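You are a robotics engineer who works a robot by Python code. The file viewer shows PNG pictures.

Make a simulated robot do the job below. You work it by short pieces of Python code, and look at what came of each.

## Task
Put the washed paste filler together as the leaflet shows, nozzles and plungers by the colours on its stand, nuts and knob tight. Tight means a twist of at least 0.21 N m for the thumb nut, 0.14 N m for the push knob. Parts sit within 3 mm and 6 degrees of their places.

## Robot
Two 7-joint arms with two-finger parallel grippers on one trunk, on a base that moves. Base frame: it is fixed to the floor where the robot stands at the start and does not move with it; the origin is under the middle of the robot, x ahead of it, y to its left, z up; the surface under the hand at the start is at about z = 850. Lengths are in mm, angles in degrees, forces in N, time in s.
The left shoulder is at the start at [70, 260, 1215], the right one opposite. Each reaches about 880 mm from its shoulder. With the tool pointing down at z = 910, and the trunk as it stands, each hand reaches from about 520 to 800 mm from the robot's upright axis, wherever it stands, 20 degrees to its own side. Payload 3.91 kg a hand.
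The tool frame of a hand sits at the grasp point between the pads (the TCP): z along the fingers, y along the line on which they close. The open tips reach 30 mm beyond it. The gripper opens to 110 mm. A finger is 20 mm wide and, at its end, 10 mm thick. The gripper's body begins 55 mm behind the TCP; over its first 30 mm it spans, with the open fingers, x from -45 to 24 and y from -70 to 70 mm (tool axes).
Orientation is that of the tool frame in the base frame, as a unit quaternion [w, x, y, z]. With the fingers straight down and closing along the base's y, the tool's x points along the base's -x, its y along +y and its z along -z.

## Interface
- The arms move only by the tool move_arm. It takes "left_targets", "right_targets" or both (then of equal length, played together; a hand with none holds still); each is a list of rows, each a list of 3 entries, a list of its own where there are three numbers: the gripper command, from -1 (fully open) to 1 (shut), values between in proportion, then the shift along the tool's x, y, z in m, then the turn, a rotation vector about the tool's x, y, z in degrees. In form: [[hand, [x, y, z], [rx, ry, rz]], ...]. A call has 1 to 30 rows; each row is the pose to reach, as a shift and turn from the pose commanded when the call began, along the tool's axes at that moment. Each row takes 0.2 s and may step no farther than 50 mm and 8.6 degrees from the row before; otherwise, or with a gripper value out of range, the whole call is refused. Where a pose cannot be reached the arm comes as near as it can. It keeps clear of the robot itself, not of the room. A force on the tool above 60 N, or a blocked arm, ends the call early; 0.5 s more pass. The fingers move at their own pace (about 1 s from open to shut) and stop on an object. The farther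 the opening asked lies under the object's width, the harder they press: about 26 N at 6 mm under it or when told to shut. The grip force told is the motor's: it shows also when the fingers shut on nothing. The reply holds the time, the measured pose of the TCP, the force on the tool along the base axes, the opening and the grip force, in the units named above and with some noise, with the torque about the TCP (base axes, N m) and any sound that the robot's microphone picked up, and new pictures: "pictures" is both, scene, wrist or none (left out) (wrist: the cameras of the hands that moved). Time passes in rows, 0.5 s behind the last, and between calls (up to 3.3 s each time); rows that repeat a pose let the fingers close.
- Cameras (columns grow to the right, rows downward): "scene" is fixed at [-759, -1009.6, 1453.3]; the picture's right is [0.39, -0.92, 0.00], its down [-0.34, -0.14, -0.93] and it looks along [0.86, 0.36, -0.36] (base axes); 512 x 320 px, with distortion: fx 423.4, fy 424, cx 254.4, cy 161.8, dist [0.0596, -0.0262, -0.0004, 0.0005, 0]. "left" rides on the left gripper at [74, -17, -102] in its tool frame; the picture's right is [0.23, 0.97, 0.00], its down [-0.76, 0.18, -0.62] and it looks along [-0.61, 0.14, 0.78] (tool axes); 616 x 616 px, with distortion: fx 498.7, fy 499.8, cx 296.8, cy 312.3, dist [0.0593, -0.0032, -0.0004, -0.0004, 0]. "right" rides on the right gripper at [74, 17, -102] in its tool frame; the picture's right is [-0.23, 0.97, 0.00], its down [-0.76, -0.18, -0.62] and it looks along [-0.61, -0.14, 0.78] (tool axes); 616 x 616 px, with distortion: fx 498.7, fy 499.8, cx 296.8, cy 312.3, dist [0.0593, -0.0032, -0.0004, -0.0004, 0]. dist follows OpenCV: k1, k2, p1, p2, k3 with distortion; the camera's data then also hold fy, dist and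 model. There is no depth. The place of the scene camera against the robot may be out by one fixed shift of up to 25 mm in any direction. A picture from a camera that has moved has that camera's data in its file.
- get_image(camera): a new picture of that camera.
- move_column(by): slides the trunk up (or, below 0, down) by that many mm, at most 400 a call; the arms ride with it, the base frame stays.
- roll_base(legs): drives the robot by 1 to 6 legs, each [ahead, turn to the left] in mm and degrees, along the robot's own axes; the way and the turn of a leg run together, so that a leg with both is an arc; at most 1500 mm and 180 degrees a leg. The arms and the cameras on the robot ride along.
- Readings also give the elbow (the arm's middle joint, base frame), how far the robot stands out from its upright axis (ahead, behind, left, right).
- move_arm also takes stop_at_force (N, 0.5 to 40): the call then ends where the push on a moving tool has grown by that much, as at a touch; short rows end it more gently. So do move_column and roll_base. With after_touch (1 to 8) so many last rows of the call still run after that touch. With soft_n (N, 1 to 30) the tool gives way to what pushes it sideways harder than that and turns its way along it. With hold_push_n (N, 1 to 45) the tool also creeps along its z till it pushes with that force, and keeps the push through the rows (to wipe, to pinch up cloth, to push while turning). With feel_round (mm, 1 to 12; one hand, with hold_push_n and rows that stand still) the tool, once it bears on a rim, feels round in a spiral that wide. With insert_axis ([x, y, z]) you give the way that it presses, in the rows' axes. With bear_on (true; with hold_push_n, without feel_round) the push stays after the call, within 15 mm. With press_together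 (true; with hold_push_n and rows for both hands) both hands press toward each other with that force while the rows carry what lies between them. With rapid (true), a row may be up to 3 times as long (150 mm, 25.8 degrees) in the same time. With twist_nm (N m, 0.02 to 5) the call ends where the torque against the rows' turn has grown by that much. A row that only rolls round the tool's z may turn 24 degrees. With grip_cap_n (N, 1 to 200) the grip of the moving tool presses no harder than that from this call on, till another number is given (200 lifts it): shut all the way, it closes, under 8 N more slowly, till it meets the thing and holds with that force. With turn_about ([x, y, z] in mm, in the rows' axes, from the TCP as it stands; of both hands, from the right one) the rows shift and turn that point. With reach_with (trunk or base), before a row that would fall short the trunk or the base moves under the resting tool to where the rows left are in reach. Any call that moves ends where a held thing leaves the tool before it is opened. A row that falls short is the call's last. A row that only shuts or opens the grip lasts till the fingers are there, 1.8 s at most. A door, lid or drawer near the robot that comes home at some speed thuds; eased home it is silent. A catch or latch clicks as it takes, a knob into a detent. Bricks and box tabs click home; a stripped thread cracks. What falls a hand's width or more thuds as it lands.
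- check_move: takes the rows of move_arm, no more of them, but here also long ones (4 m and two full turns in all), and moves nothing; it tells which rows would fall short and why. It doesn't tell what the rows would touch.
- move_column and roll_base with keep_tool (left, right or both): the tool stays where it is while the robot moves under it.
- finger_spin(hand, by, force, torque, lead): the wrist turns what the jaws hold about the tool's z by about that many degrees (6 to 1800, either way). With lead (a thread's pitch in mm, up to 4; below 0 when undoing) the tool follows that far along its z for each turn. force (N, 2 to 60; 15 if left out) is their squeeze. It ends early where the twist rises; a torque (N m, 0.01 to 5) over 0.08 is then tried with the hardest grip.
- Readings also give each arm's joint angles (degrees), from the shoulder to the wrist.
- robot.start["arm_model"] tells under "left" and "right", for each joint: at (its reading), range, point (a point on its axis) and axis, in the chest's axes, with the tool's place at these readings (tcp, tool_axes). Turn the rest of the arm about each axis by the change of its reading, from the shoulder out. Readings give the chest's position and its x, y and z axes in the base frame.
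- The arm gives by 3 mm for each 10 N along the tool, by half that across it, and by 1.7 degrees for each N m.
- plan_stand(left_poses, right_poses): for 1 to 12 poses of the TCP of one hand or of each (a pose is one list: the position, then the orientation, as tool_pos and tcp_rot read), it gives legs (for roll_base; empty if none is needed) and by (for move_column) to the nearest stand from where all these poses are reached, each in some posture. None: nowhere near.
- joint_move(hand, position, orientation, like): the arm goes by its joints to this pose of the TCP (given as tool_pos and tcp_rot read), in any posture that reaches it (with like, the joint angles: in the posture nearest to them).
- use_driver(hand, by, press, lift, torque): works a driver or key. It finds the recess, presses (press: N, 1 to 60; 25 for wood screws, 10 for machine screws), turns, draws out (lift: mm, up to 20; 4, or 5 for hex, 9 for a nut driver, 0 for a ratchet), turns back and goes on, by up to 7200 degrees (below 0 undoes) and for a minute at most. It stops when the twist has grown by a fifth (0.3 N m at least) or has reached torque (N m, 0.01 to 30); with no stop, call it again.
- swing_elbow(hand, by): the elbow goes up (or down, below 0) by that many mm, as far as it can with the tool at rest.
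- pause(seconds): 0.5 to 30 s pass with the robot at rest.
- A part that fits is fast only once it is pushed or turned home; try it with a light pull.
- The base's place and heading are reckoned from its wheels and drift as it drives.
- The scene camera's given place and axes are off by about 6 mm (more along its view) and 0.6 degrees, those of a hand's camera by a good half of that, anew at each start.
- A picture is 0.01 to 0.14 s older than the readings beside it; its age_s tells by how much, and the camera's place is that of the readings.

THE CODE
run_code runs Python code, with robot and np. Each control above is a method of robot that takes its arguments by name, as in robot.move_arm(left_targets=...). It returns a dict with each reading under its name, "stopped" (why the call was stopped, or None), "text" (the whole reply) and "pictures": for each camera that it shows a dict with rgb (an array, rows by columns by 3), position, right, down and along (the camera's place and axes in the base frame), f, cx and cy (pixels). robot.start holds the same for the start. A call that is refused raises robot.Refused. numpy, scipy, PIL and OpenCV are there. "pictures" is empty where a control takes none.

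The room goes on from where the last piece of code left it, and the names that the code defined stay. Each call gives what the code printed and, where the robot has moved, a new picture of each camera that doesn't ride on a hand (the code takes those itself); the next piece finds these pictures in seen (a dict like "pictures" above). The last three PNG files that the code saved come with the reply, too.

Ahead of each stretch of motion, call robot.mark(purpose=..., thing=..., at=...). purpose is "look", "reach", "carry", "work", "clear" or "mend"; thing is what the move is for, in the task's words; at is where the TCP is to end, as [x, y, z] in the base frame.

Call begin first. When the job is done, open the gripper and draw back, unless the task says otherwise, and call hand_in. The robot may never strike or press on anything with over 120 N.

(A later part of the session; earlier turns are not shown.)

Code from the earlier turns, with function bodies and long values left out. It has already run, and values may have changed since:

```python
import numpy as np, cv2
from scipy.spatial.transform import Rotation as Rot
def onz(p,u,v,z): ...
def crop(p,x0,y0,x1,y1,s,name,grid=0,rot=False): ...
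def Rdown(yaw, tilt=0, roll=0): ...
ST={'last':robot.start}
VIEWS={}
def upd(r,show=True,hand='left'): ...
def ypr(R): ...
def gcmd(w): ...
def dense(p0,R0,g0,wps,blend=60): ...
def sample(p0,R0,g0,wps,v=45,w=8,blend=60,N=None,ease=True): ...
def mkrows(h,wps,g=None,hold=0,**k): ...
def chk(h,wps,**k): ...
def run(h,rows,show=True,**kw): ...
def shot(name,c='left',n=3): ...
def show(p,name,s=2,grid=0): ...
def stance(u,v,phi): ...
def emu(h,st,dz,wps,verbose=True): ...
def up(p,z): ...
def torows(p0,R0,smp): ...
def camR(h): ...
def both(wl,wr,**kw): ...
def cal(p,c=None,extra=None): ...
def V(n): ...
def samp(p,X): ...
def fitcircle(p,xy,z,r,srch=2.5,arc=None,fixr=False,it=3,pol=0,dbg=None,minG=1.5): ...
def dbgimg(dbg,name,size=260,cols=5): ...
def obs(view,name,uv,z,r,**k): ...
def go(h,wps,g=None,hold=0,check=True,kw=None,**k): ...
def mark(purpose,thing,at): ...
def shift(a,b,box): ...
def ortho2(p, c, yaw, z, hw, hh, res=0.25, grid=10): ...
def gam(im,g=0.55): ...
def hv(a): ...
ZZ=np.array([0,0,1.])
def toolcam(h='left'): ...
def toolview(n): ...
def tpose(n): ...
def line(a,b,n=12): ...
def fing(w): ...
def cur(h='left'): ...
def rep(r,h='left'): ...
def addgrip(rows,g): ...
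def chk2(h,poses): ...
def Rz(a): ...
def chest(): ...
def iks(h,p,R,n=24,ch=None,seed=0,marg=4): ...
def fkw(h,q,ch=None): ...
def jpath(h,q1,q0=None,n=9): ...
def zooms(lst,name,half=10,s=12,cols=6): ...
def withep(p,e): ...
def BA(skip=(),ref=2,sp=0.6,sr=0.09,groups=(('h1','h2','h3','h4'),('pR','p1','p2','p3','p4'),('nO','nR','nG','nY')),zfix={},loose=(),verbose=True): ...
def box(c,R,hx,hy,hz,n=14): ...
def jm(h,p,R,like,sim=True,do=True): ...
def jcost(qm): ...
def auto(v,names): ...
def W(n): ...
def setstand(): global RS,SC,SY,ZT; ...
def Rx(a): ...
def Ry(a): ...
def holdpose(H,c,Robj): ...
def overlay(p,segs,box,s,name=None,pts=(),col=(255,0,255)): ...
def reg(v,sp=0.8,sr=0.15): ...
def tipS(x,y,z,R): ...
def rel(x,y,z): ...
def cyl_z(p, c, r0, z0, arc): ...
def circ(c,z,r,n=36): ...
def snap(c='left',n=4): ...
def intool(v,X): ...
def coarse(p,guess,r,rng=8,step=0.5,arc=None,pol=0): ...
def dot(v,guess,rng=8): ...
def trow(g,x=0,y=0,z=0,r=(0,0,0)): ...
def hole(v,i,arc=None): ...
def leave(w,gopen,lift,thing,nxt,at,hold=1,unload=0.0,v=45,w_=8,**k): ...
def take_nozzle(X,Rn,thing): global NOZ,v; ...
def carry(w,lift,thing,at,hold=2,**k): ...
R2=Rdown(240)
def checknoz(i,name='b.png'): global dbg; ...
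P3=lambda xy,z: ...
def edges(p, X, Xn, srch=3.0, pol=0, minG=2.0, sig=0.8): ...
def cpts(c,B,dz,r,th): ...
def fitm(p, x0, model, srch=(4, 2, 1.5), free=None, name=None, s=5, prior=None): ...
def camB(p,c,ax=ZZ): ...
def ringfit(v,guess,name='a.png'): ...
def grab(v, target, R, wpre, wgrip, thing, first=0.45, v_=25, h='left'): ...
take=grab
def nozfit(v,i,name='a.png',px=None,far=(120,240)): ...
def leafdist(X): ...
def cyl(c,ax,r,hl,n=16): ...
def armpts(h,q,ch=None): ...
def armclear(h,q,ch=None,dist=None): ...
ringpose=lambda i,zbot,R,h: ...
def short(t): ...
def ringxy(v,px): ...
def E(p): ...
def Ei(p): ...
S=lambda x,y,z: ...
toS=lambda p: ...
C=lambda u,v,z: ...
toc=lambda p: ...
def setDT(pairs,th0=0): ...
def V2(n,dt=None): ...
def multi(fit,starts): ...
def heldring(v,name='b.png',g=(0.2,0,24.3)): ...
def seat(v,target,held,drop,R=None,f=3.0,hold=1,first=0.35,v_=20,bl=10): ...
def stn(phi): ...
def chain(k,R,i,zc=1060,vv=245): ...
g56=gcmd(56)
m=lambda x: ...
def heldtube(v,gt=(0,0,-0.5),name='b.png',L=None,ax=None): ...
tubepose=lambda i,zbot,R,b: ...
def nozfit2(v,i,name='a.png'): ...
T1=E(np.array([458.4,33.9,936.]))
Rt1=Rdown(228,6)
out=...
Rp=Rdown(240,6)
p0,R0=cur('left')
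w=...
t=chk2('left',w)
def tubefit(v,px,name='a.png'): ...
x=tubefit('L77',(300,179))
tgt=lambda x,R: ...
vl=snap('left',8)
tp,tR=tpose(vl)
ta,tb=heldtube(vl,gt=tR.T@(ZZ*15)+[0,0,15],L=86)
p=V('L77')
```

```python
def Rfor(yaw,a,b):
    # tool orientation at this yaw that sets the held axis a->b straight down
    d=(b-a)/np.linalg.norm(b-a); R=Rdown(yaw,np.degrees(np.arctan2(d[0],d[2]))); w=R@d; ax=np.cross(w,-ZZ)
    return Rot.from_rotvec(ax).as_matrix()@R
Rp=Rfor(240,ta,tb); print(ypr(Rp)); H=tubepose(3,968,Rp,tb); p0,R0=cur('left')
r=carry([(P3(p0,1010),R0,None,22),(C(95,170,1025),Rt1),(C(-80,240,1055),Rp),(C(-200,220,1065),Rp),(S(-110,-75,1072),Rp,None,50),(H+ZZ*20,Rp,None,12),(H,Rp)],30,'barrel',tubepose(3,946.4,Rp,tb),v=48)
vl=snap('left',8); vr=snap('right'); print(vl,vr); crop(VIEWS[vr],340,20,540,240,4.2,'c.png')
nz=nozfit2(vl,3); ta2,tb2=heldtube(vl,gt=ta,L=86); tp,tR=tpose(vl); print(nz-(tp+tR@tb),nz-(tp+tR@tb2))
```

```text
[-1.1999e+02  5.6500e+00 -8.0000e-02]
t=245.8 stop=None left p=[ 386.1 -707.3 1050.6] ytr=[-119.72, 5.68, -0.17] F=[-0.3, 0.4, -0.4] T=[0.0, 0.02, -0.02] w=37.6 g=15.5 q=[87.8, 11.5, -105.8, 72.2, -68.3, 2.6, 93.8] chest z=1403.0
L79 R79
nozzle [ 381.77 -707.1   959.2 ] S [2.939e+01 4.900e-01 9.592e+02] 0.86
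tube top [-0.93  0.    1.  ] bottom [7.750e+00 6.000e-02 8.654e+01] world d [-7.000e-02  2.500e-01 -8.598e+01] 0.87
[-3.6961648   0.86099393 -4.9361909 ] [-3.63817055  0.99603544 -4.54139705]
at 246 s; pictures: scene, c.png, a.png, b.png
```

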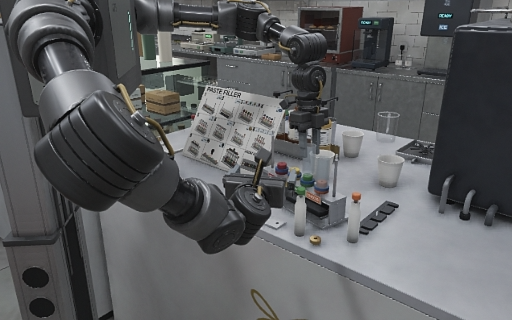

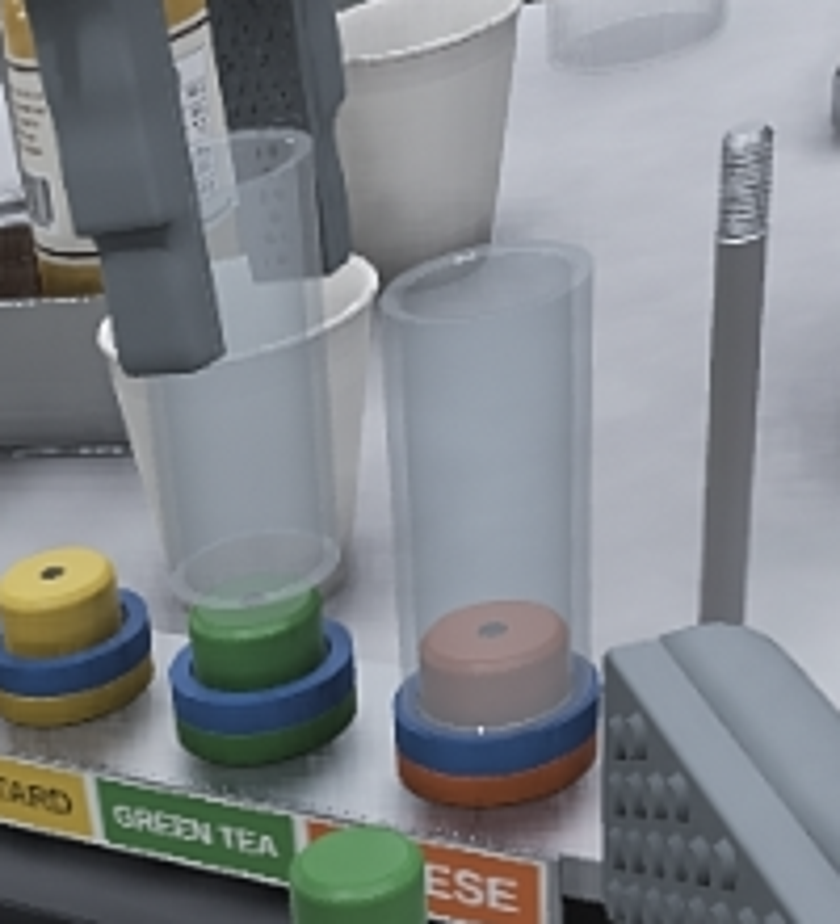

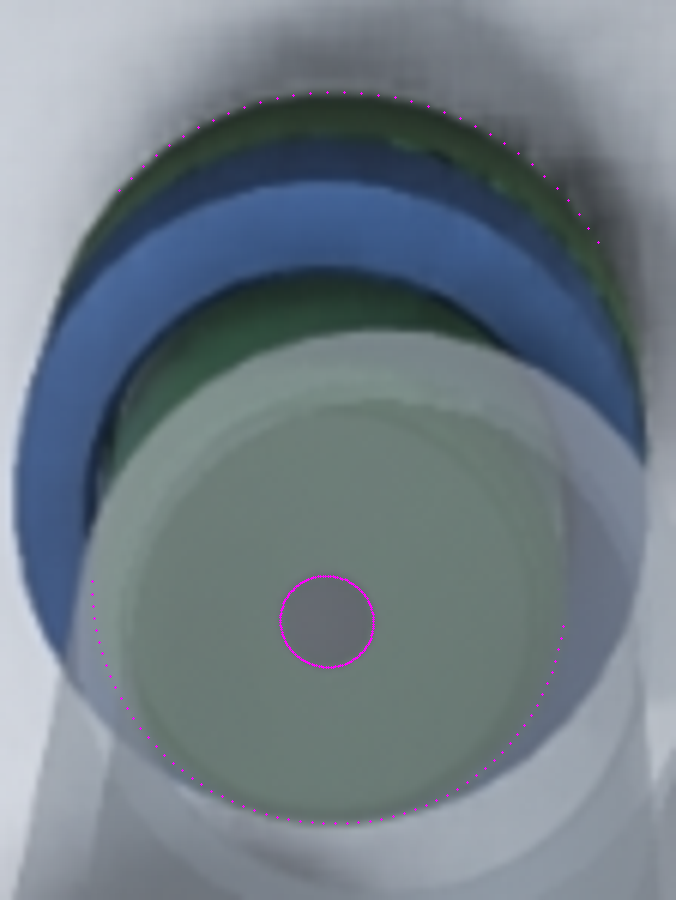

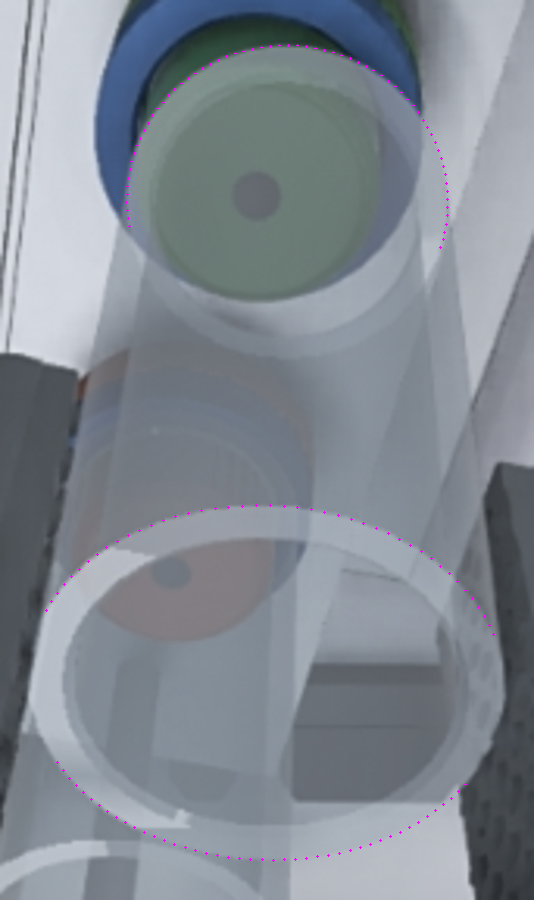

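```python
r=seat('L79',nz,(tb+tb2)/2,14.1+2.0,f=3.0,first=0.0)
vl=snap('left',6); vr=snap('right'); print(vl,vr); crop(VIEWS[vl],180,30,420,380,2.8,'a.png'); crop(VIEWS[vr],340,20,540,240,4.2,'b.png')
nz=nozfit2(vl,3,None); tp,tR=tpose(vl); print(nz-(tp+tR@tb2))
```

```text
shift [-3.7  0.9 -4.7]
t=247.7 stop=stopped in row 4 (left hand): the force on the tool changed by as much as was asked; the commanded pose now lies on the row's line, as far along as the tool got left p=[ 381.  -706.2 1030.9] ytr=[-119.72, 5.55, -0.17] F=[0.4, 0.0, 0.5] T=[0.02, 0.0, -0.01] w=37.6 g=15.4 q=[86.6, 10.8, -108.0, 71.5, -65.7, 2.3, 94.1] chest z=1402.1
   >> ["stopped in row 4 (left hand): the force on the tool changed by as much as was asked; the commanded pose now lies on the row's line, as far along as the tool got"]
L80 R80
nozzle [ 381.19 -706.16  959.63] S [ 2.8860e+01 -4.8000e-01  9.5963e+02] 0.95
[ 0.50182739  0.27009586 15.57789884]
at 248 s; pictures: scene, a.png, b.png
```

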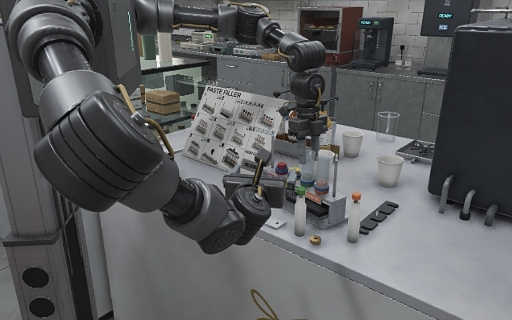

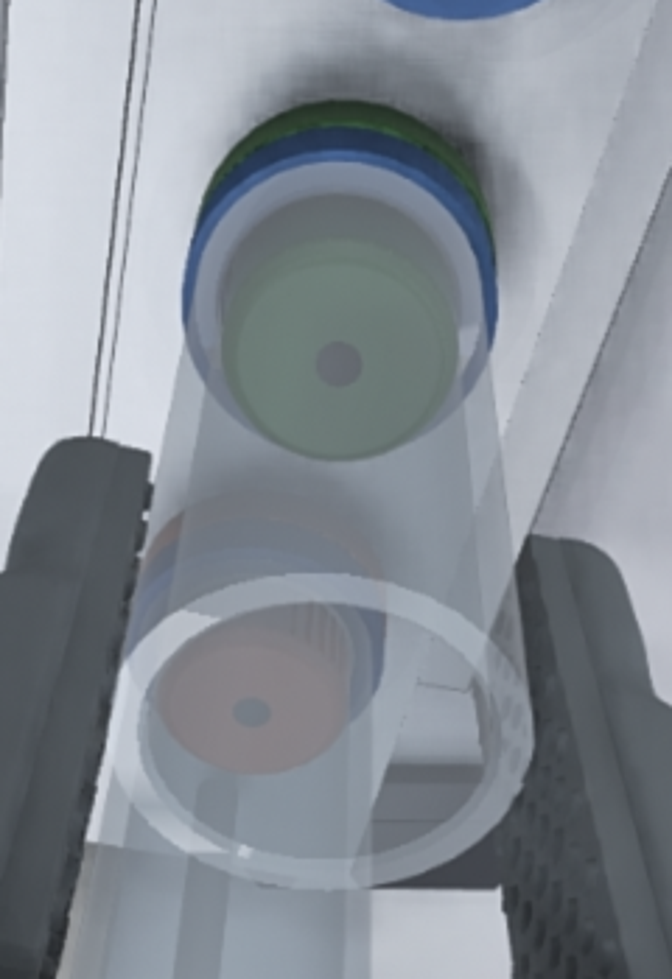

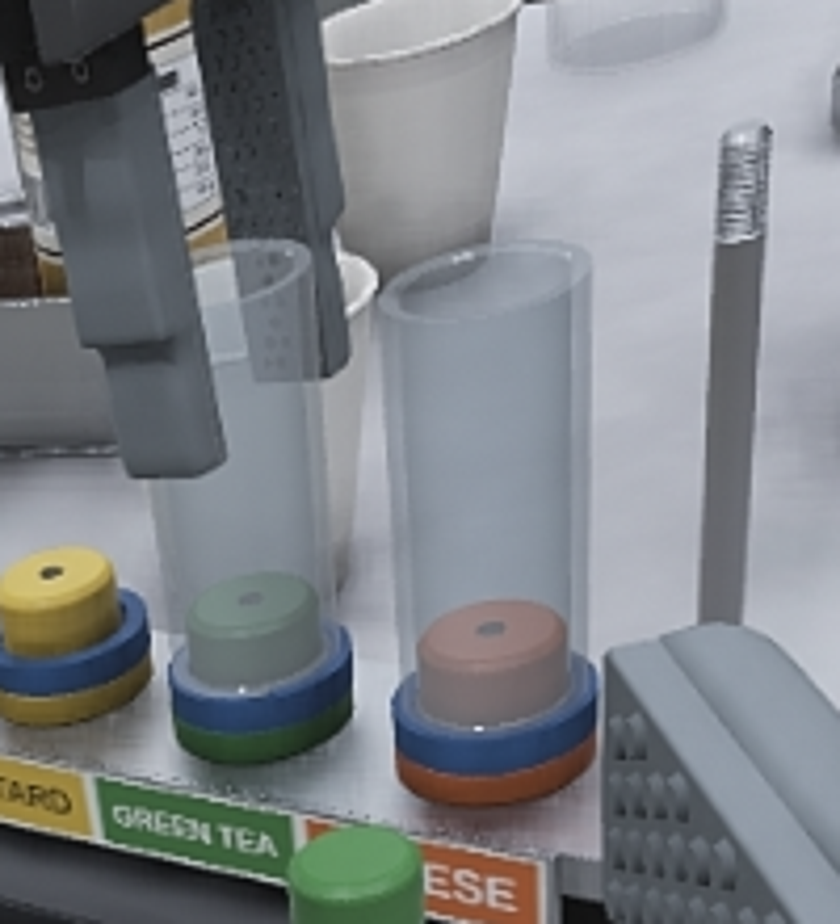

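```python
T3=E(np.array([864,-172.5,936.])); Rt3=Rdown(262,6); Rp=Rdown(240,6); p0,R0=cur('left')
out=[(S(-110,-80,1072),Rp,g56),(C(-200,220,1065),Rp,g56),(C(-60,245,1065),Rp,g56),(C(130,275,1085),Rt3,g56,50),(C(175,400,1080),Rt3,g56,50),(P3(T3,1050)+0,Rt3,g56,25),(P3(T3,990),Rt3,g56)]
back=[(P3(T3,1060),Rt3,None,40),(C(165,410,1115),Rt3,None,45),(C(140,290,1115),Rt3,None,50),(C(-60,255,1075),Rp),(C(-200,220,1068),Rp),(S(-110,-75,1072),Rp,None,50)]
w=[(p0+ZZ*50,R0)]+[o[:2] for o in out]+[(T3,Rt3)]+[o[:2] for o in back]+[(S(-29,0,1070),Rp),(S(-29,0,1030),Rp)]
t=chk2('left',w); print(t)
def toolpts(p,R,w=56):
    P=[]
    for sy in (-1,1):
        for x in (-10,10):
            for z in (30,0,-30,-55): P.append([x,sy*(w/2+(11 if z>0 else 15)),z])
        for x in (-24,24):
            for z in (-55,-85,-105): P.append([x,sy*68,z]); P.append([x,0,z])
        for z in (-55,-105): P.append([-45,sy*17,z])
    for d in ((0,0,0),(22,0,0),(-15,0,14),(10,20,14),(10,-20,14),(20,20,-15),(20,-20,-15),(15,0,-35)): P.append(np.array([74,-17,-102])+d)
    return np.array(P,float)@R.T+p
def pathclear(smp,held=None,dist=leafdist):
    out=[]
    for p,R,g in smp:
        P=toolpts(p,R,55*(1-g))
        if held is not None: P=np.vstack([P,held@R.T+p])
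        out.append(min(dist(x) for x in P))
    return np.round(out)
print(pathclear(sample(p0+ZZ*50,R0,g56,out,v=25,w=5)))
tubeP=cyl(np.array([4,0,43.]),np.array([0.1,0,1.]),19,43,8)
print(pathclear(sample(T3,Rt3,gcmd(38),back,v=25,w=5),tubeP))
```

```text
every row is in reach
[218. 212. 202. 189. 179. 168. 156. 144. 133. 124. 115. 107.  98.  90.
  82.  76.  70.  66.  62.  58.  55.  52.  49.  47.  45.  43.  42.  39.
  38.  44.  53.  50.  49.  45.  39.  38.  15.  15.  31.  31.  31.  34.]
[ 55.  44.  32.  31.  30.  20.  26.  44.  49.  53.  53.  48.  44.  39.
  36.  31.  33.  34.  35.  36.  38.  40.  43.  47.  51.  56.  61.  67.
  73.  80.  88.  96. 104. 112. 121. 133. 144. 149.]
at 248 s; pictures: scene
```

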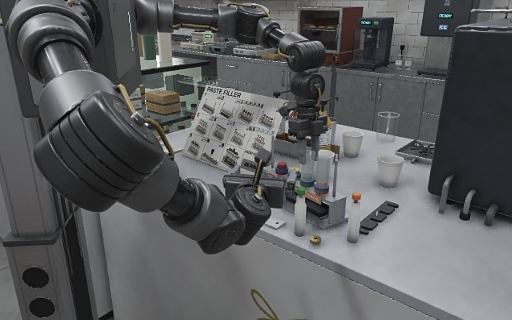

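```python
Rt3=Rdown(220,0); Rp=R2
out=[(S(-110,-80,1072),Rp,g56),(C(-200,215,1065),Rp,g56),(C(-60,238,1065),Rp,g56),(C(150,262,1085),Rdown(230),g56,55),(C(185,420,1080),Rt3,g56,50),(P3(T3,1050)+0,Rt3,g56,25),(P3(T3,990),Rt3,g56)]
back=[(P3(T3,1075),Rt3,None,45),(C(178,420,1115),Rt3,None,45),(C(150,270,1115),Rdown(230),None,55),(C(-60,245,1075),Rp),(C(-200,218,1068),Rp),(S(-110,-75,1072),Rp,None,50)]
w=[(p0+ZZ*50,R0)]+[o[:2] for o in out]+[(T3,Rt3)]+[o[:2] for o in back]+[(S(-29,0,1070),Rp),(S(-29,0,1030),Rp)]
t=chk2('left',w); print(t)
a=pathclear(sample(p0+ZZ*50,R0,g56,out,v=25,w=5)); print(a)
tubeP=cyl(np.array([0,0,43.]),np.array([0.0,0,1.]),19,43,8)
b=pathclear(sample(T3,Rt3,gcmd(38),back,v=25,w=5),tubeP); print(b)
if 'every row' in t and min(a.min(),b.min())>=28:
    r=leave(out,gcmd(52),52,'barrel','barrel',T3,hold=1,v=49)
    vl=snap('left',8); print(vl); show(VIEWS[vl],'b.png',1.5,grid=50); print(armclear('left',np.array(ST['last']['left_joint angles']),(chest()[0]-ZZ*54,chest()[1]))[0])
```

```text
every row is in reach
[218. 213. 203. 189. 177. 165. 154. 143. 133. 124. 116. 108. 100.  92.
  85.  79.  74.  70.  66.  63.  60.  58.  56.  54.  53.  52.  51.  51.
  53.  51.  49.  39.  40.  52.  48.  46.  43.  35.  43.  40.  38.  39.
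  41.]
[ 59.  49.  40.  39.  40.  41.  47.  49.  60.  65.  66.  58.  56.  57.
  58.  55.  50.  47.  46.  47.  47.  47.  48.  49.  51.  54.  57.  61.
  65.  70.  76.  83.  90.  98. 105. 113. 121. 133. 143. 148.]
t=253.6 stop=None left p=[ 864.1 -169.2  991.7] ytr=[-139.81, 0.11, -0.17] F=[0.2, -0.1, 0.7] T=[0.02, -0.01, -0.02] w=56.5 g=0.0 q=[64.7, 71.2, -92.6, 36.9, -67.0, 16.0, -18.8] chest z=1398.9
L81
{'upper': 217, 'elbow': 134, 'col1': 106, 'mid': 88, 'col2': 69, 'j5': 69, 'j6': 39, 'fl': 55}
at 254 s; pictures: scene, b.png
```

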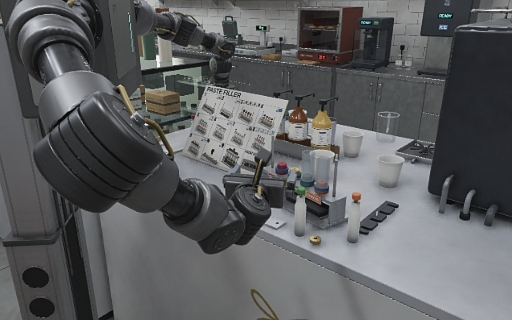

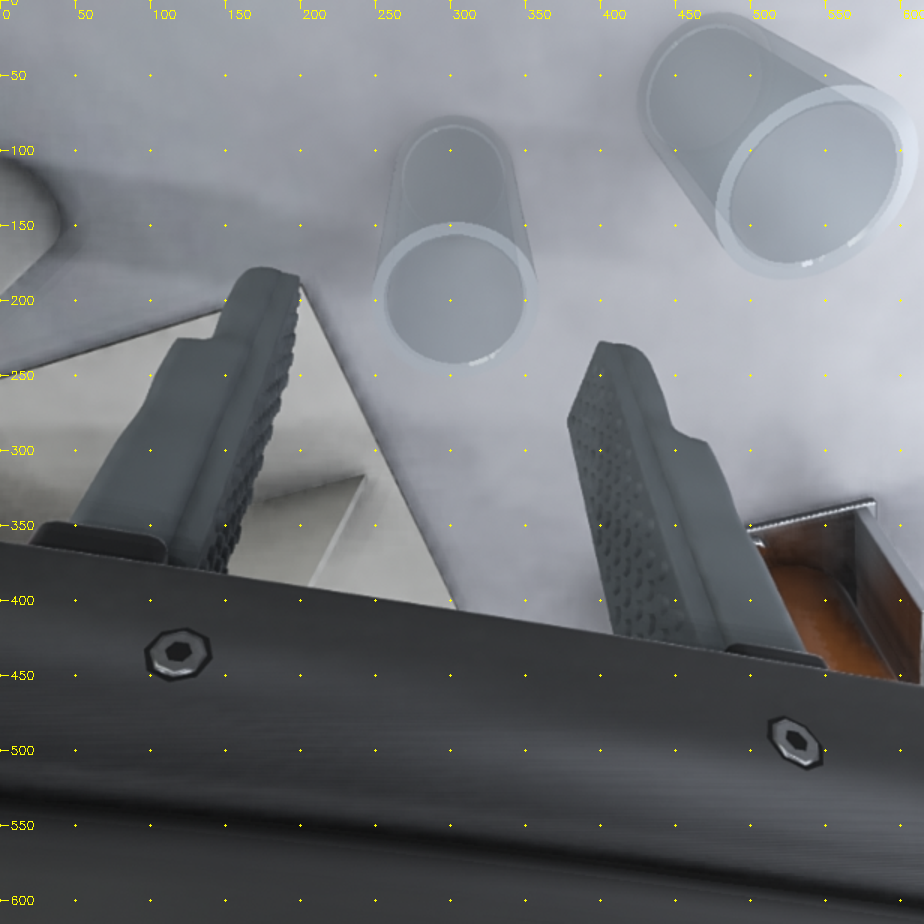

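```python
x=tubefit('L81',(303.5,199)); x4=tubefit('L81',(543,120),'c.png')
r=take('L81',tgt(x,Rt3),Rt3,52,33.5,'barrel',first=0.35,v_=30)
vl=snap('left',8); print(vl); tp,tR=tpose(vl); ta,tb=heldtube(vl,gt=tR.T@(ZZ*15)+[0,0,15],L=86)
```

```text
tube [ 864.07 -173.48  933.76] 0.61
tube [ 937.34 -196.87  934.07] 0.91
shift [ -0.   -4.2 -57.8]
t=255.4 stop=None left p=[ 865.5 -175.6  932.5] ytr=[-140.23, -0.35, 0.14] F=[0.2, 1.0, 0.8] T=[-0.04, -0.02, 0.01] w=37.2 g=15.8 q=[57.3, 60.6, -99.4, 20.3, -58.4, 27.9, -19.1] chest z=1398.9
L82
tube top [ 0.41  0.03 -2.78] bottom [-4.100e-01 -5.000e-02  8.321e+01] world d [ -0.15  -0.29 -85.99] 0.81
at 255 s; pictures: scene, a.png, c.png, b.png
```

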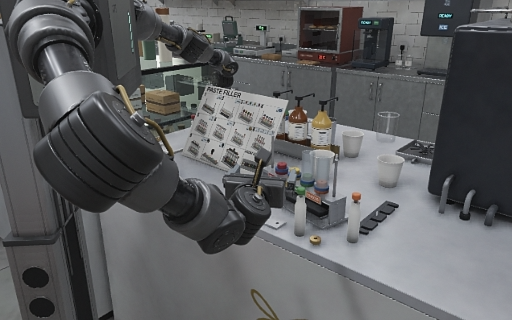

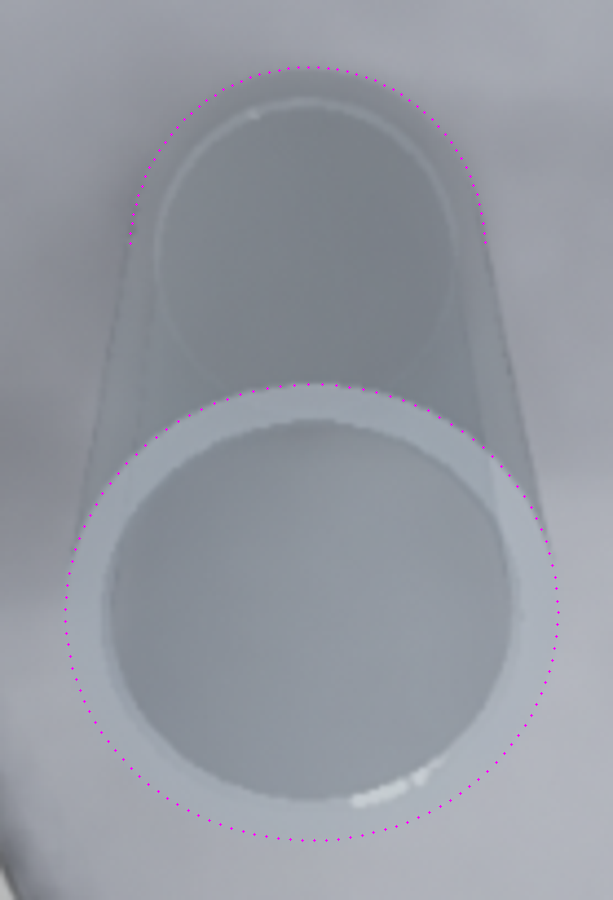

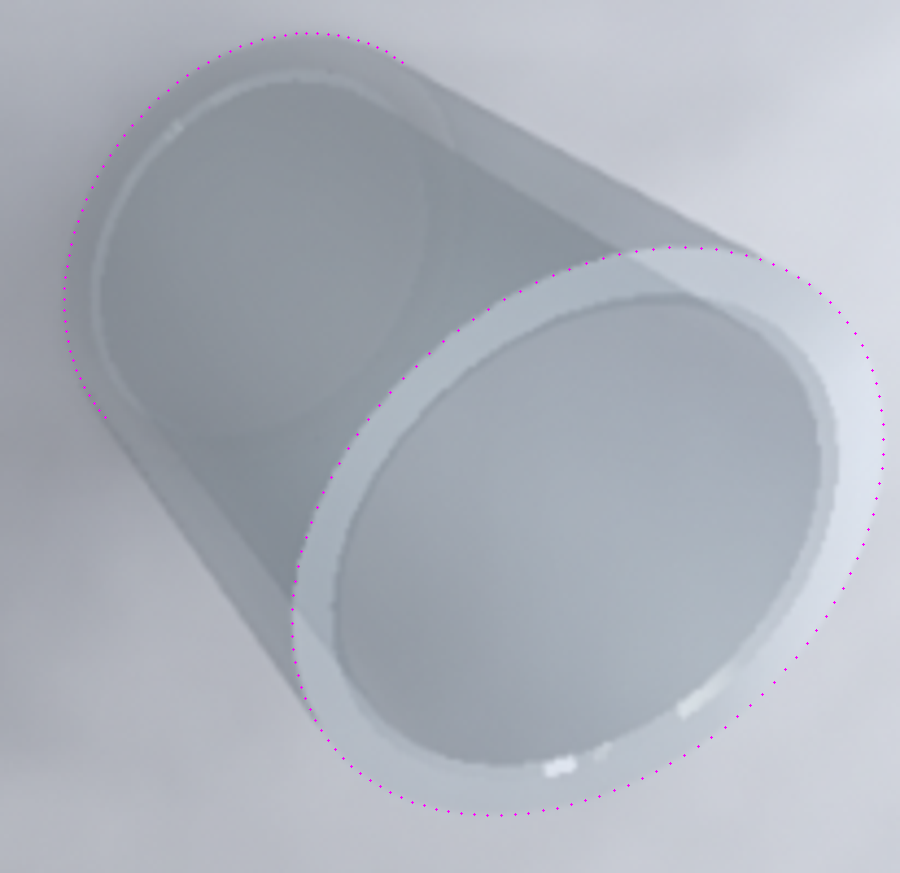

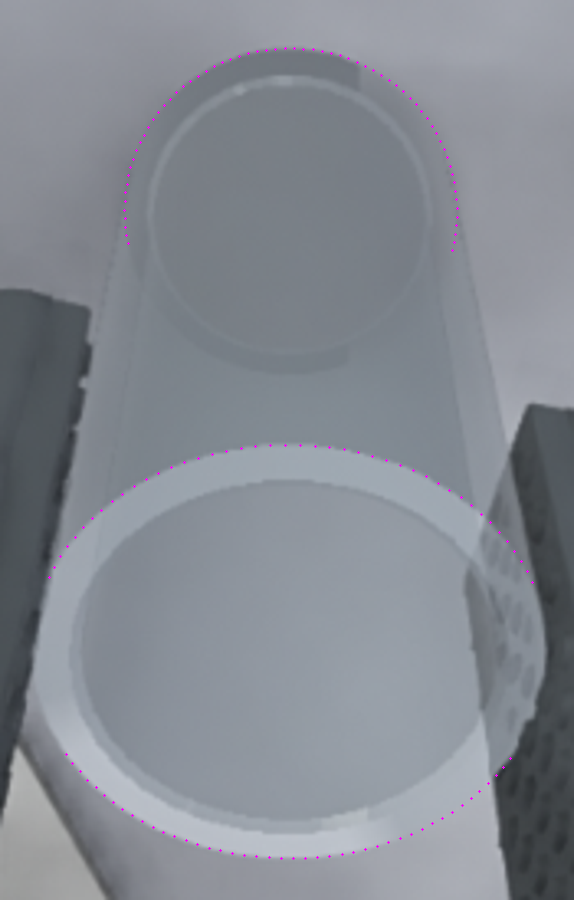

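```python
Rp=Rfor(240,ta,tb); print(ypr(Rp)); H=tubepose(2,969,Rp,tb); p0,R0=cur('left')
back=[(P3(p0,1075),R0,None,45),(C(178,420,1112),Rt3,None,45),(C(150,270,1112),Rdown(230),None,55),(C(-60,245,1075),Rp),(C(-200,218,1068),Rp),(S(-110,-75,1070),Rp,None,45),(H+ZZ*20,Rp,None,12),(H,Rp)]
rows=mkrows('left',back,hold=1,v=49); print(len(rows))
mark('carry','barrel',tubepose(2,946.4,Rp,tb)); r=go('left',back,hold=min(2,30-len(rows)+1),v=49)
vl=snap('left',8); vr=snap('right'); print(vl,vr); crop(VIEWS[vr],290,20,490,240,4.2,'c.png')
nz=nozfit2(vl,2); ta2,tb2=heldtube(vl,gt=ta,L=86); tp,tR=tpose(vl); print(nz-(tp+tR@tb),nz-(tp+tR@tb2))
```

```text
[-1.2e+02 -5.4e-01  5.0e-02]
25
t=260.7 stop=None left p=[ 408.9 -656.6 1054.4] ytr=[-119.94, -0.26, -0.11] F=[-0.5, 0.2, -0.4] T=[0.01, 0.0, 0.02] w=37.2 g=15.5 q=[93.2, 15.3, -114.3, 83.3, -67.3, 5.9, 100.4] chest z=1398.6
L83 R83
nozzle [ 409.65 -657.61  959.45] S [-2.7410e+01  4.5000e-01  9.5945e+02] 0.99
tube top [ 0.32  0.   -2.63] bottom [-0.52 -0.24 83.35] world d [ -0.57  -0.18 -85.98] 0.85
[  1.03911367  -1.02520589 -11.65986385] [  1.25475593  -1.02586323 -11.51548882]
at 261 s; pictures: scene, c.png, a.png, b.png
```

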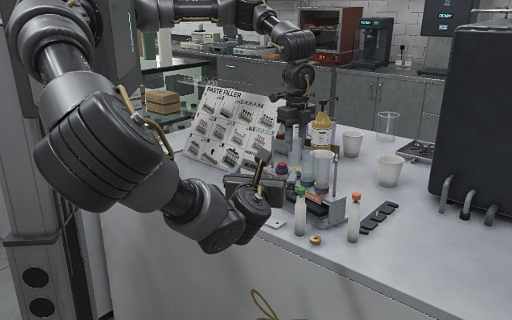

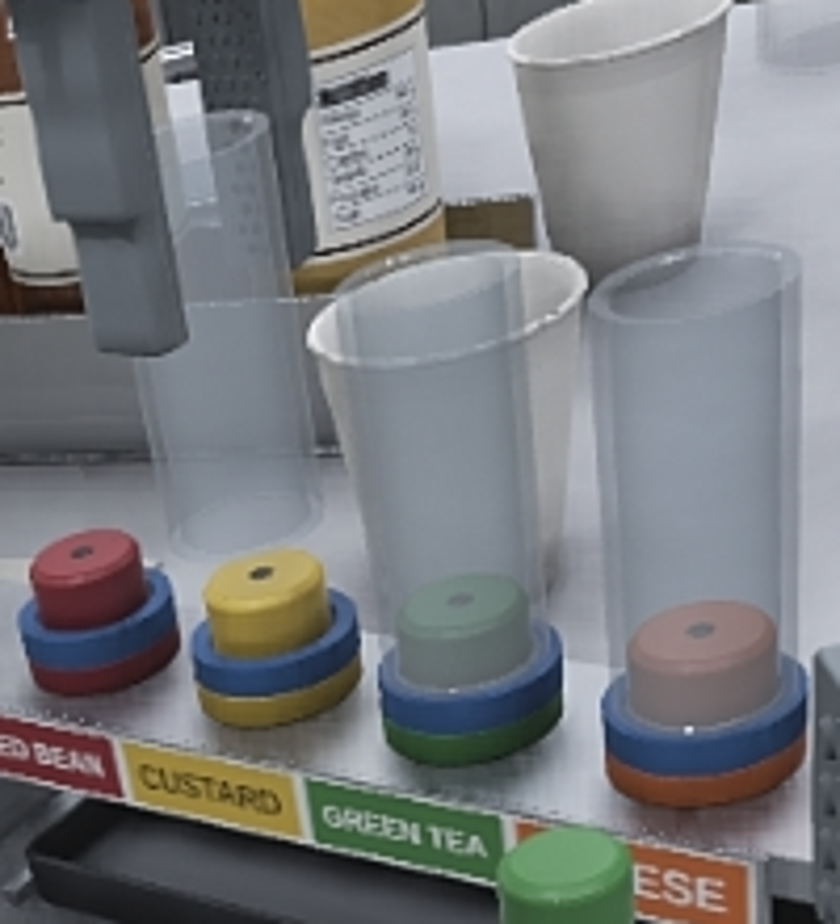

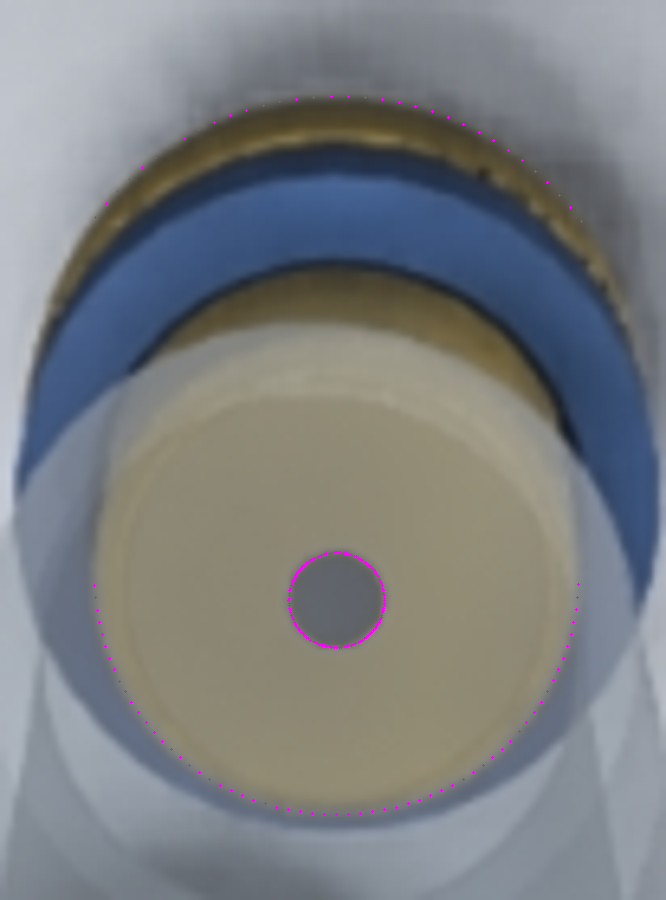

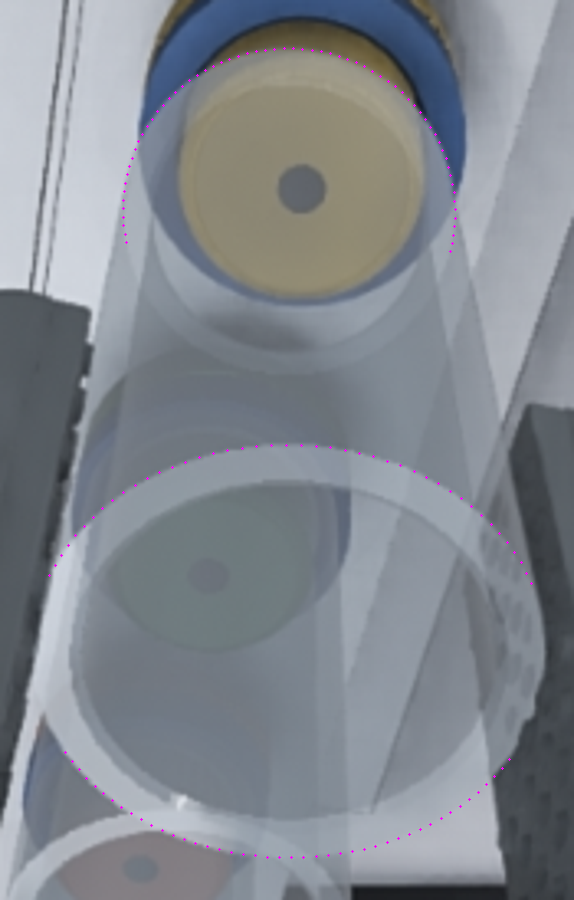

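```python
r=seat('L83',nz,(tb+tb2)/2,14.1+2.0,f=3.0,first=0.2)
vl=snap('left',6); vr=snap('right'); print(vl,vr); crop(VIEWS[vl],180,30,420,380,2.8,'a.png'); crop(VIEWS[vr],290,20,490,240,4.2,'b.png')
nz=nozfit2(vl,2,None); tp,tR=tpose(vl); print(nz-(tp+tR@tb2))
T4=np.r_[x4[:2],935.]; p0,R0=cur('left')
for yaw,tl in ((300,20),(315,20),(330,18),(315,24)):
    Rt4=Rdown(yaw,tl); Rp=Rdown(245,tl); G=tgt(T4,Rt4); Rm=Rdown((yaw+240)/2,tl/2)
    out=[(S(-110,-80,1072),R2,g56),(C(-200,215,1065),R2,g56),(C(-60,238,1065),Rdown(250,3),g56),(C(150,262,1085),Rm,g56,55),(C(175,430,1075),Rt4,g56,50),(P3(G,1035),Rt4,g56,25),(P3(G,990),Rt4,g56)]
    back=[(P3(G,1040),Rt4,None,45),(C(170,430,1112),Rt4,None,45),(C(150,275,1112),Rdown(275,tl),None,55),(C(-60,250,1075),Rp),(C(-200,222,1068),Rp),(S(-120,-75,1070),Rp,None,45)]
    w=[(p0+ZZ*50,R0)]+[o[:2] for o in out]+[(G,Rt4)]+[o[:2] for o in back]+[(S(-87,0,1070),Rp),(S(-87,0,1030),Rp)]
    print(yaw,tl,chk2('left',w))
    tubeP=(cyl(T4-ZZ*43,ZZ,19,43,8)-G)@Rt4
    print(pathclear(sample(p0+ZZ*50,R0,g56,out+[(G,Rt4,g56)],v=25,w=5)).min(),pathclear(sample(G,Rt4,gcmd(38),back,v=25,w=5),tubeP).min())
    sols=[s for s in iks('left',G,Rt4,n=30) if s[1][0]>40 and s[1][2]<-40]
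    for m_,q in sols[:1]+sols[-1:]: print('   ',q.round(),list(armclear('left',q)[0].values()))
```

```text
shift [  1.1  -1.  -11.6]
t=262.5 stop=None left p=[ 411.1 -656.2 1028.3] ytr=[-119.92, -0.18, -0.04] F=[-0.8, -0.2, -0.9] T=[-0.02, 0.05, 0.0] w=37.2 g=14.9 q=[90.4, 14.7, -115.1, 80.6, -65.5, 4.4, 98.7] chest z=1398.6
L84 R84
nozzle [ 411.03 -656.42  959.6 ] S [-29.13   1.07 959.6 ] 0.89
[ 0.05967119 -0.20007511 14.61508096]
300 20 left hand would fall short: row 9 (row 9: the arm is stretched; short by 10.0 mm and 0.0 degrees; another posture of the arm reaches the last pose; with reach_with the robot looks for a place from whi
31.0 38.0
315 20 every row is in reach
27.0 30.0
    [  58.   66. -124.   29.  -10.   36.  113.] [235, 167, 117, 77, 34, 26, 71, 93]
    [  61.   65. -137.   30.    1.   36.  125.] [236, 167, 118, 77, 32, 39, 75, 93]
330 18 every row is in reach
18.0 28.0
    [  62.   66. -123.   33.  -20.   29.  122.] [236, 166, 121, 83, 43, 25, 55, 91]
    [  66.   65. -137.   35.  -10.   30.  132.] [238, 175, 125, 85, 38, 24, 63, 91]
315 24 every row is in reach
28.0 28.0
    [  57.   69. -121.   35.   -6.   31.  112.] [241, 177, 127, 83, 31, 33, 66, 90]
    [ 46.  62. -75.  15. -40.  28.  71.] [226, 137, 98, 67, 41, 41, 46, 90]
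at 262 s; pictures: scene, a.png, b.png
```

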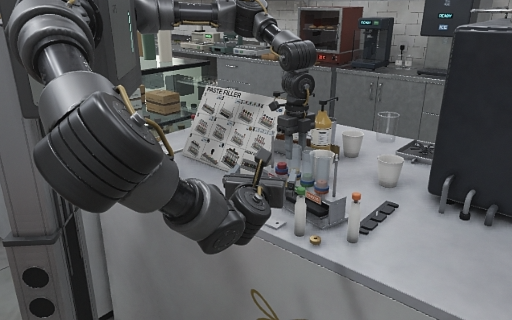

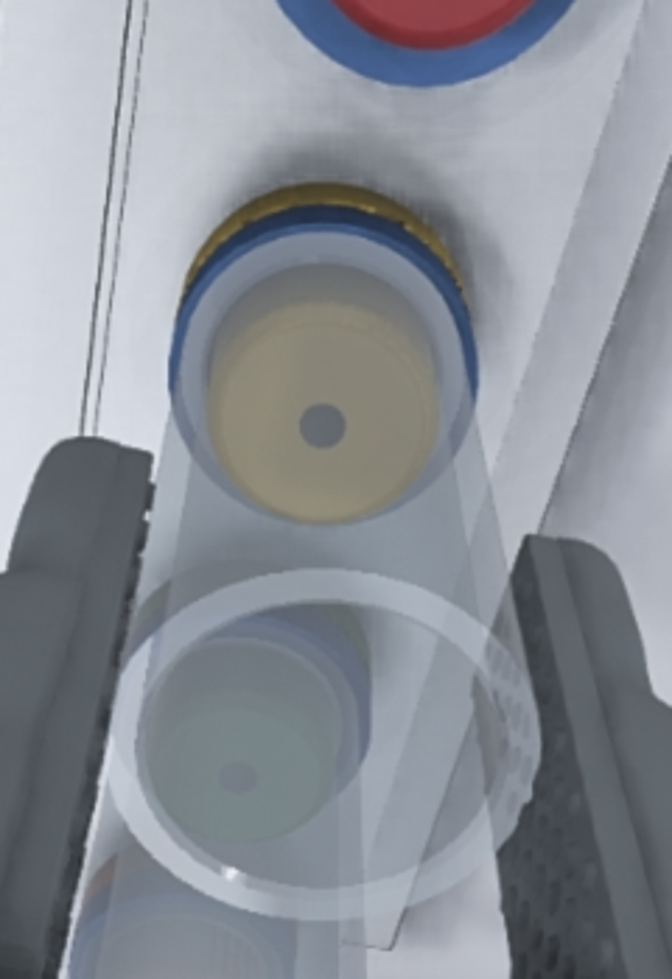

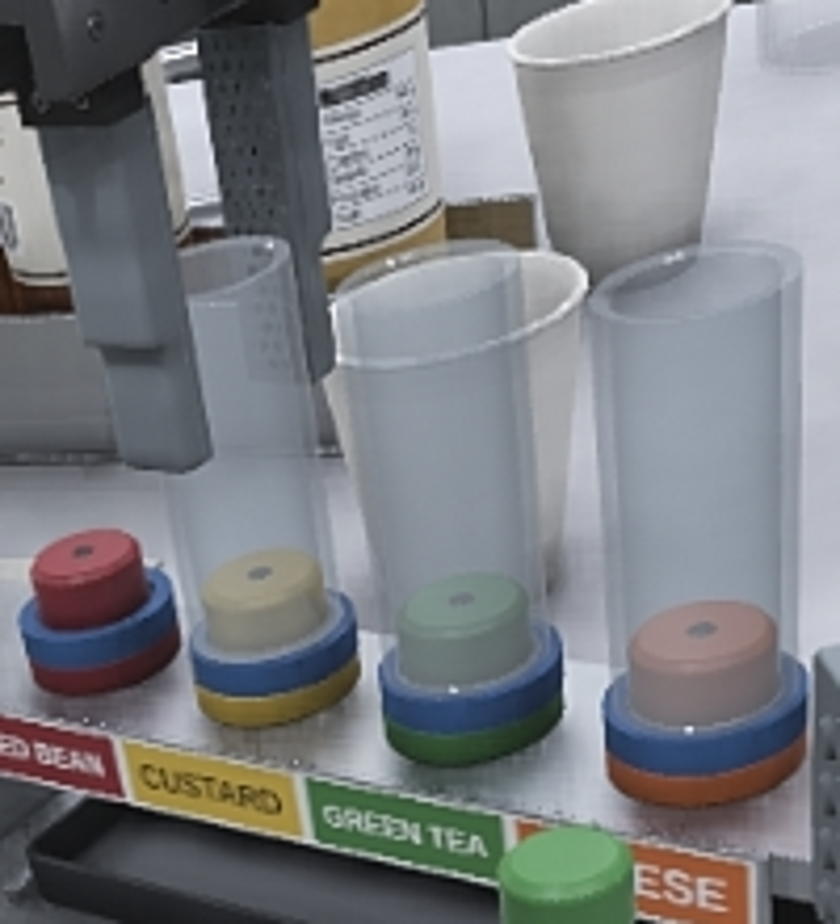

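```python
yaw,tl=316,22
Rt4=Rdown(yaw,tl); Rp=Rdown(245,tl); G=tgt(T4,Rt4); Rm=Rdown((yaw+240)/2,tl/2)
out=[(S(-110,-80,1072),R2,g56),(C(-200,215,1065),R2,g56),(C(-60,238,1065),Rdown(250,3),g56),(C(160,258,1085),Rm,g56,55),(C(190,445,1075),Rt4,g56,50),(P3(G,1030),Rt4,g56,25),(P3(G,985),Rt4,g56)]
back=[(P3(G,1040),Rt4,None,45),(C(185,440,1112),Rt4,None,45),(C(160,270,1112),Rdown(275,tl),None,55),(C(-60,245,1075),Rp),(C(-200,218,1068),Rp),(S(-120,-75,1070),Rp,None,45)]
w=[(p0+ZZ*50,R0)]+[o[:2] for o in out]+[(G,Rt4)]+[o[:2] for o in back]+[(S(-87,0,1070),Rp),(S(-87,0,1030),Rp)]
t=chk2('left',w); tubeP=(cyl(T4-ZZ*43,ZZ,19,43,8)-G)@Rt4
a=pathclear(sample(p0+ZZ*50,R0,g56,out+[(G,Rt4,g56)],v=25,w=5)); b=pathclear(sample(G,Rt4,gcmd(38),back,v=25,w=5),tubeP); print(t,a.min(),b.min())
if 'every row' in t and min(a.min(),b.min())>=28:
    r=leave(out,gcmd(52),52,'barrel','barrel',G,hold=1,v=49,w_=8.4)
    if r:
        vl=snap('left',8); print(vl); show(VIEWS[vl],'b.png',1.5,grid=50); q=np.array(ST['last']['left_joint angles']); print(armclear('left',q)[0],armclear('left',q,(chest()[0]-ZZ*50,chest()[1]))[0]); crop(grab('scene',6),150,10,330,150,5.5,'c.png')
```

```text
every row is in reach 39.0 39.0
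t=268.6 stop=None left p=[ 934.  -194.2  985.6] ytr=[-44.14, 21.89, 0.0] F=[-0.3, 0.5, -0.4] T=[0.0, -0.04, -0.01] w=56.1 g=0.0 q=[72.3, 74.3, -123.8, 43.7, -21.9, 27.4, 102.9] chest z=1398.6
L85
{'upper': 262, 'elbow': 202, 'col1': 163, 'mid': 130, 'col2': 84, 'j5': 63, 'j6': 64, 'fl': 80} {'upper': 228, 'elbow': 168, 'col1': 122, 'mid': 82, 'col2': 42, 'j5': 27, 'j6': 61, 'fl': 92}
at 269 s; pictures: scene, b.png, c.png
```

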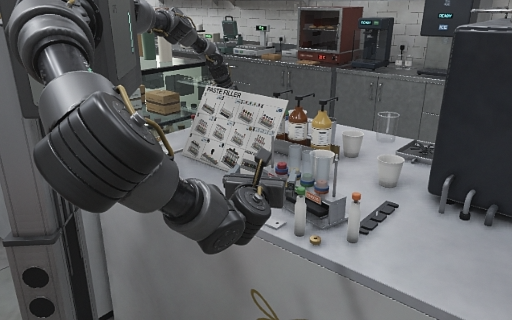

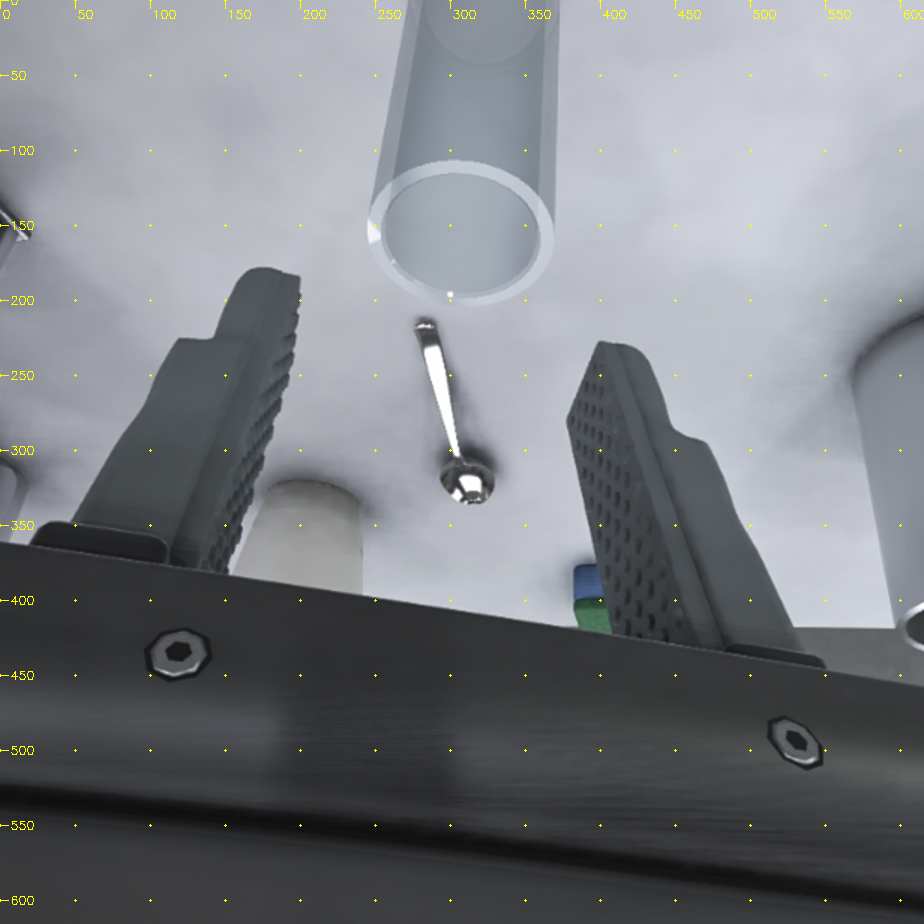

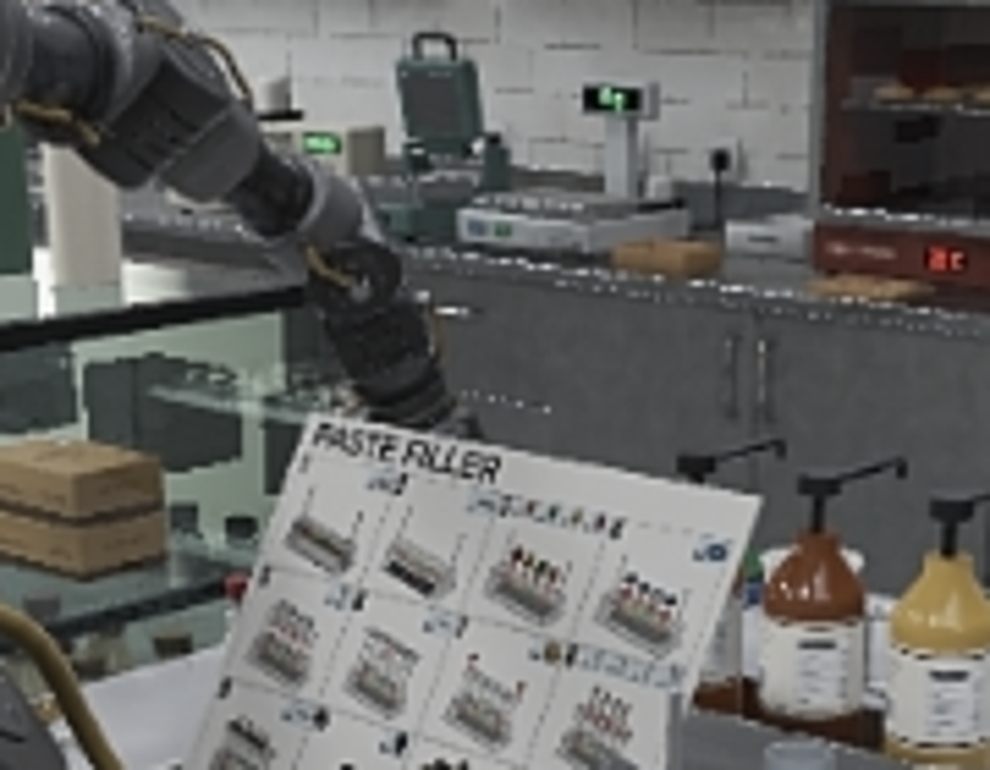

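```python
x=tubefit('L85',(307,154))
if abs(x[2]-935)<4:
    r=take('L85',tgt(x,Rt4),Rt4,52,33.5,'barrel',first=0.35,v_=30)
    vl=snap('left',8); print(vl); tp,tR=tpose(vl); ta,tb=heldtube(vl,gt=tR.T@(ZZ*15)+[0,0,15],L=86); print(armclear('left',np.array(ST['last']['left_joint angles']))[0])
```

```text
tube [ 937.17 -197.4   933.7 ] 0.64
shift [ -0.8   0.8 -52.9]
t=270.7 stop=None left p=[ 933.7 -192.   933. ] ytr=[-44.04, 22.34, -0.1] F=[-0.3, 0.2, -0.5] T=[0.0, 0.02, 0.0] w=37.4 g=15.2 q=[55.2, 67.1, -117.7, 31.2, -10.8, 32.8, 110.2] chest z=1398.6
L86
tube top [-6.27  0.01 -1.1 ] bottom [2.595e+01 3.000e-02 7.863e+01] world d [  0.27  -0.43 -85.99] 0.72
{'upper': 236, 'elbow': 167, 'col1': 118, 'mid': 76, 'col2': 30, 'j5': 23, 'j6': 67, 'fl': 93}
at 271 s; pictures: scene, a.png, b.png
```

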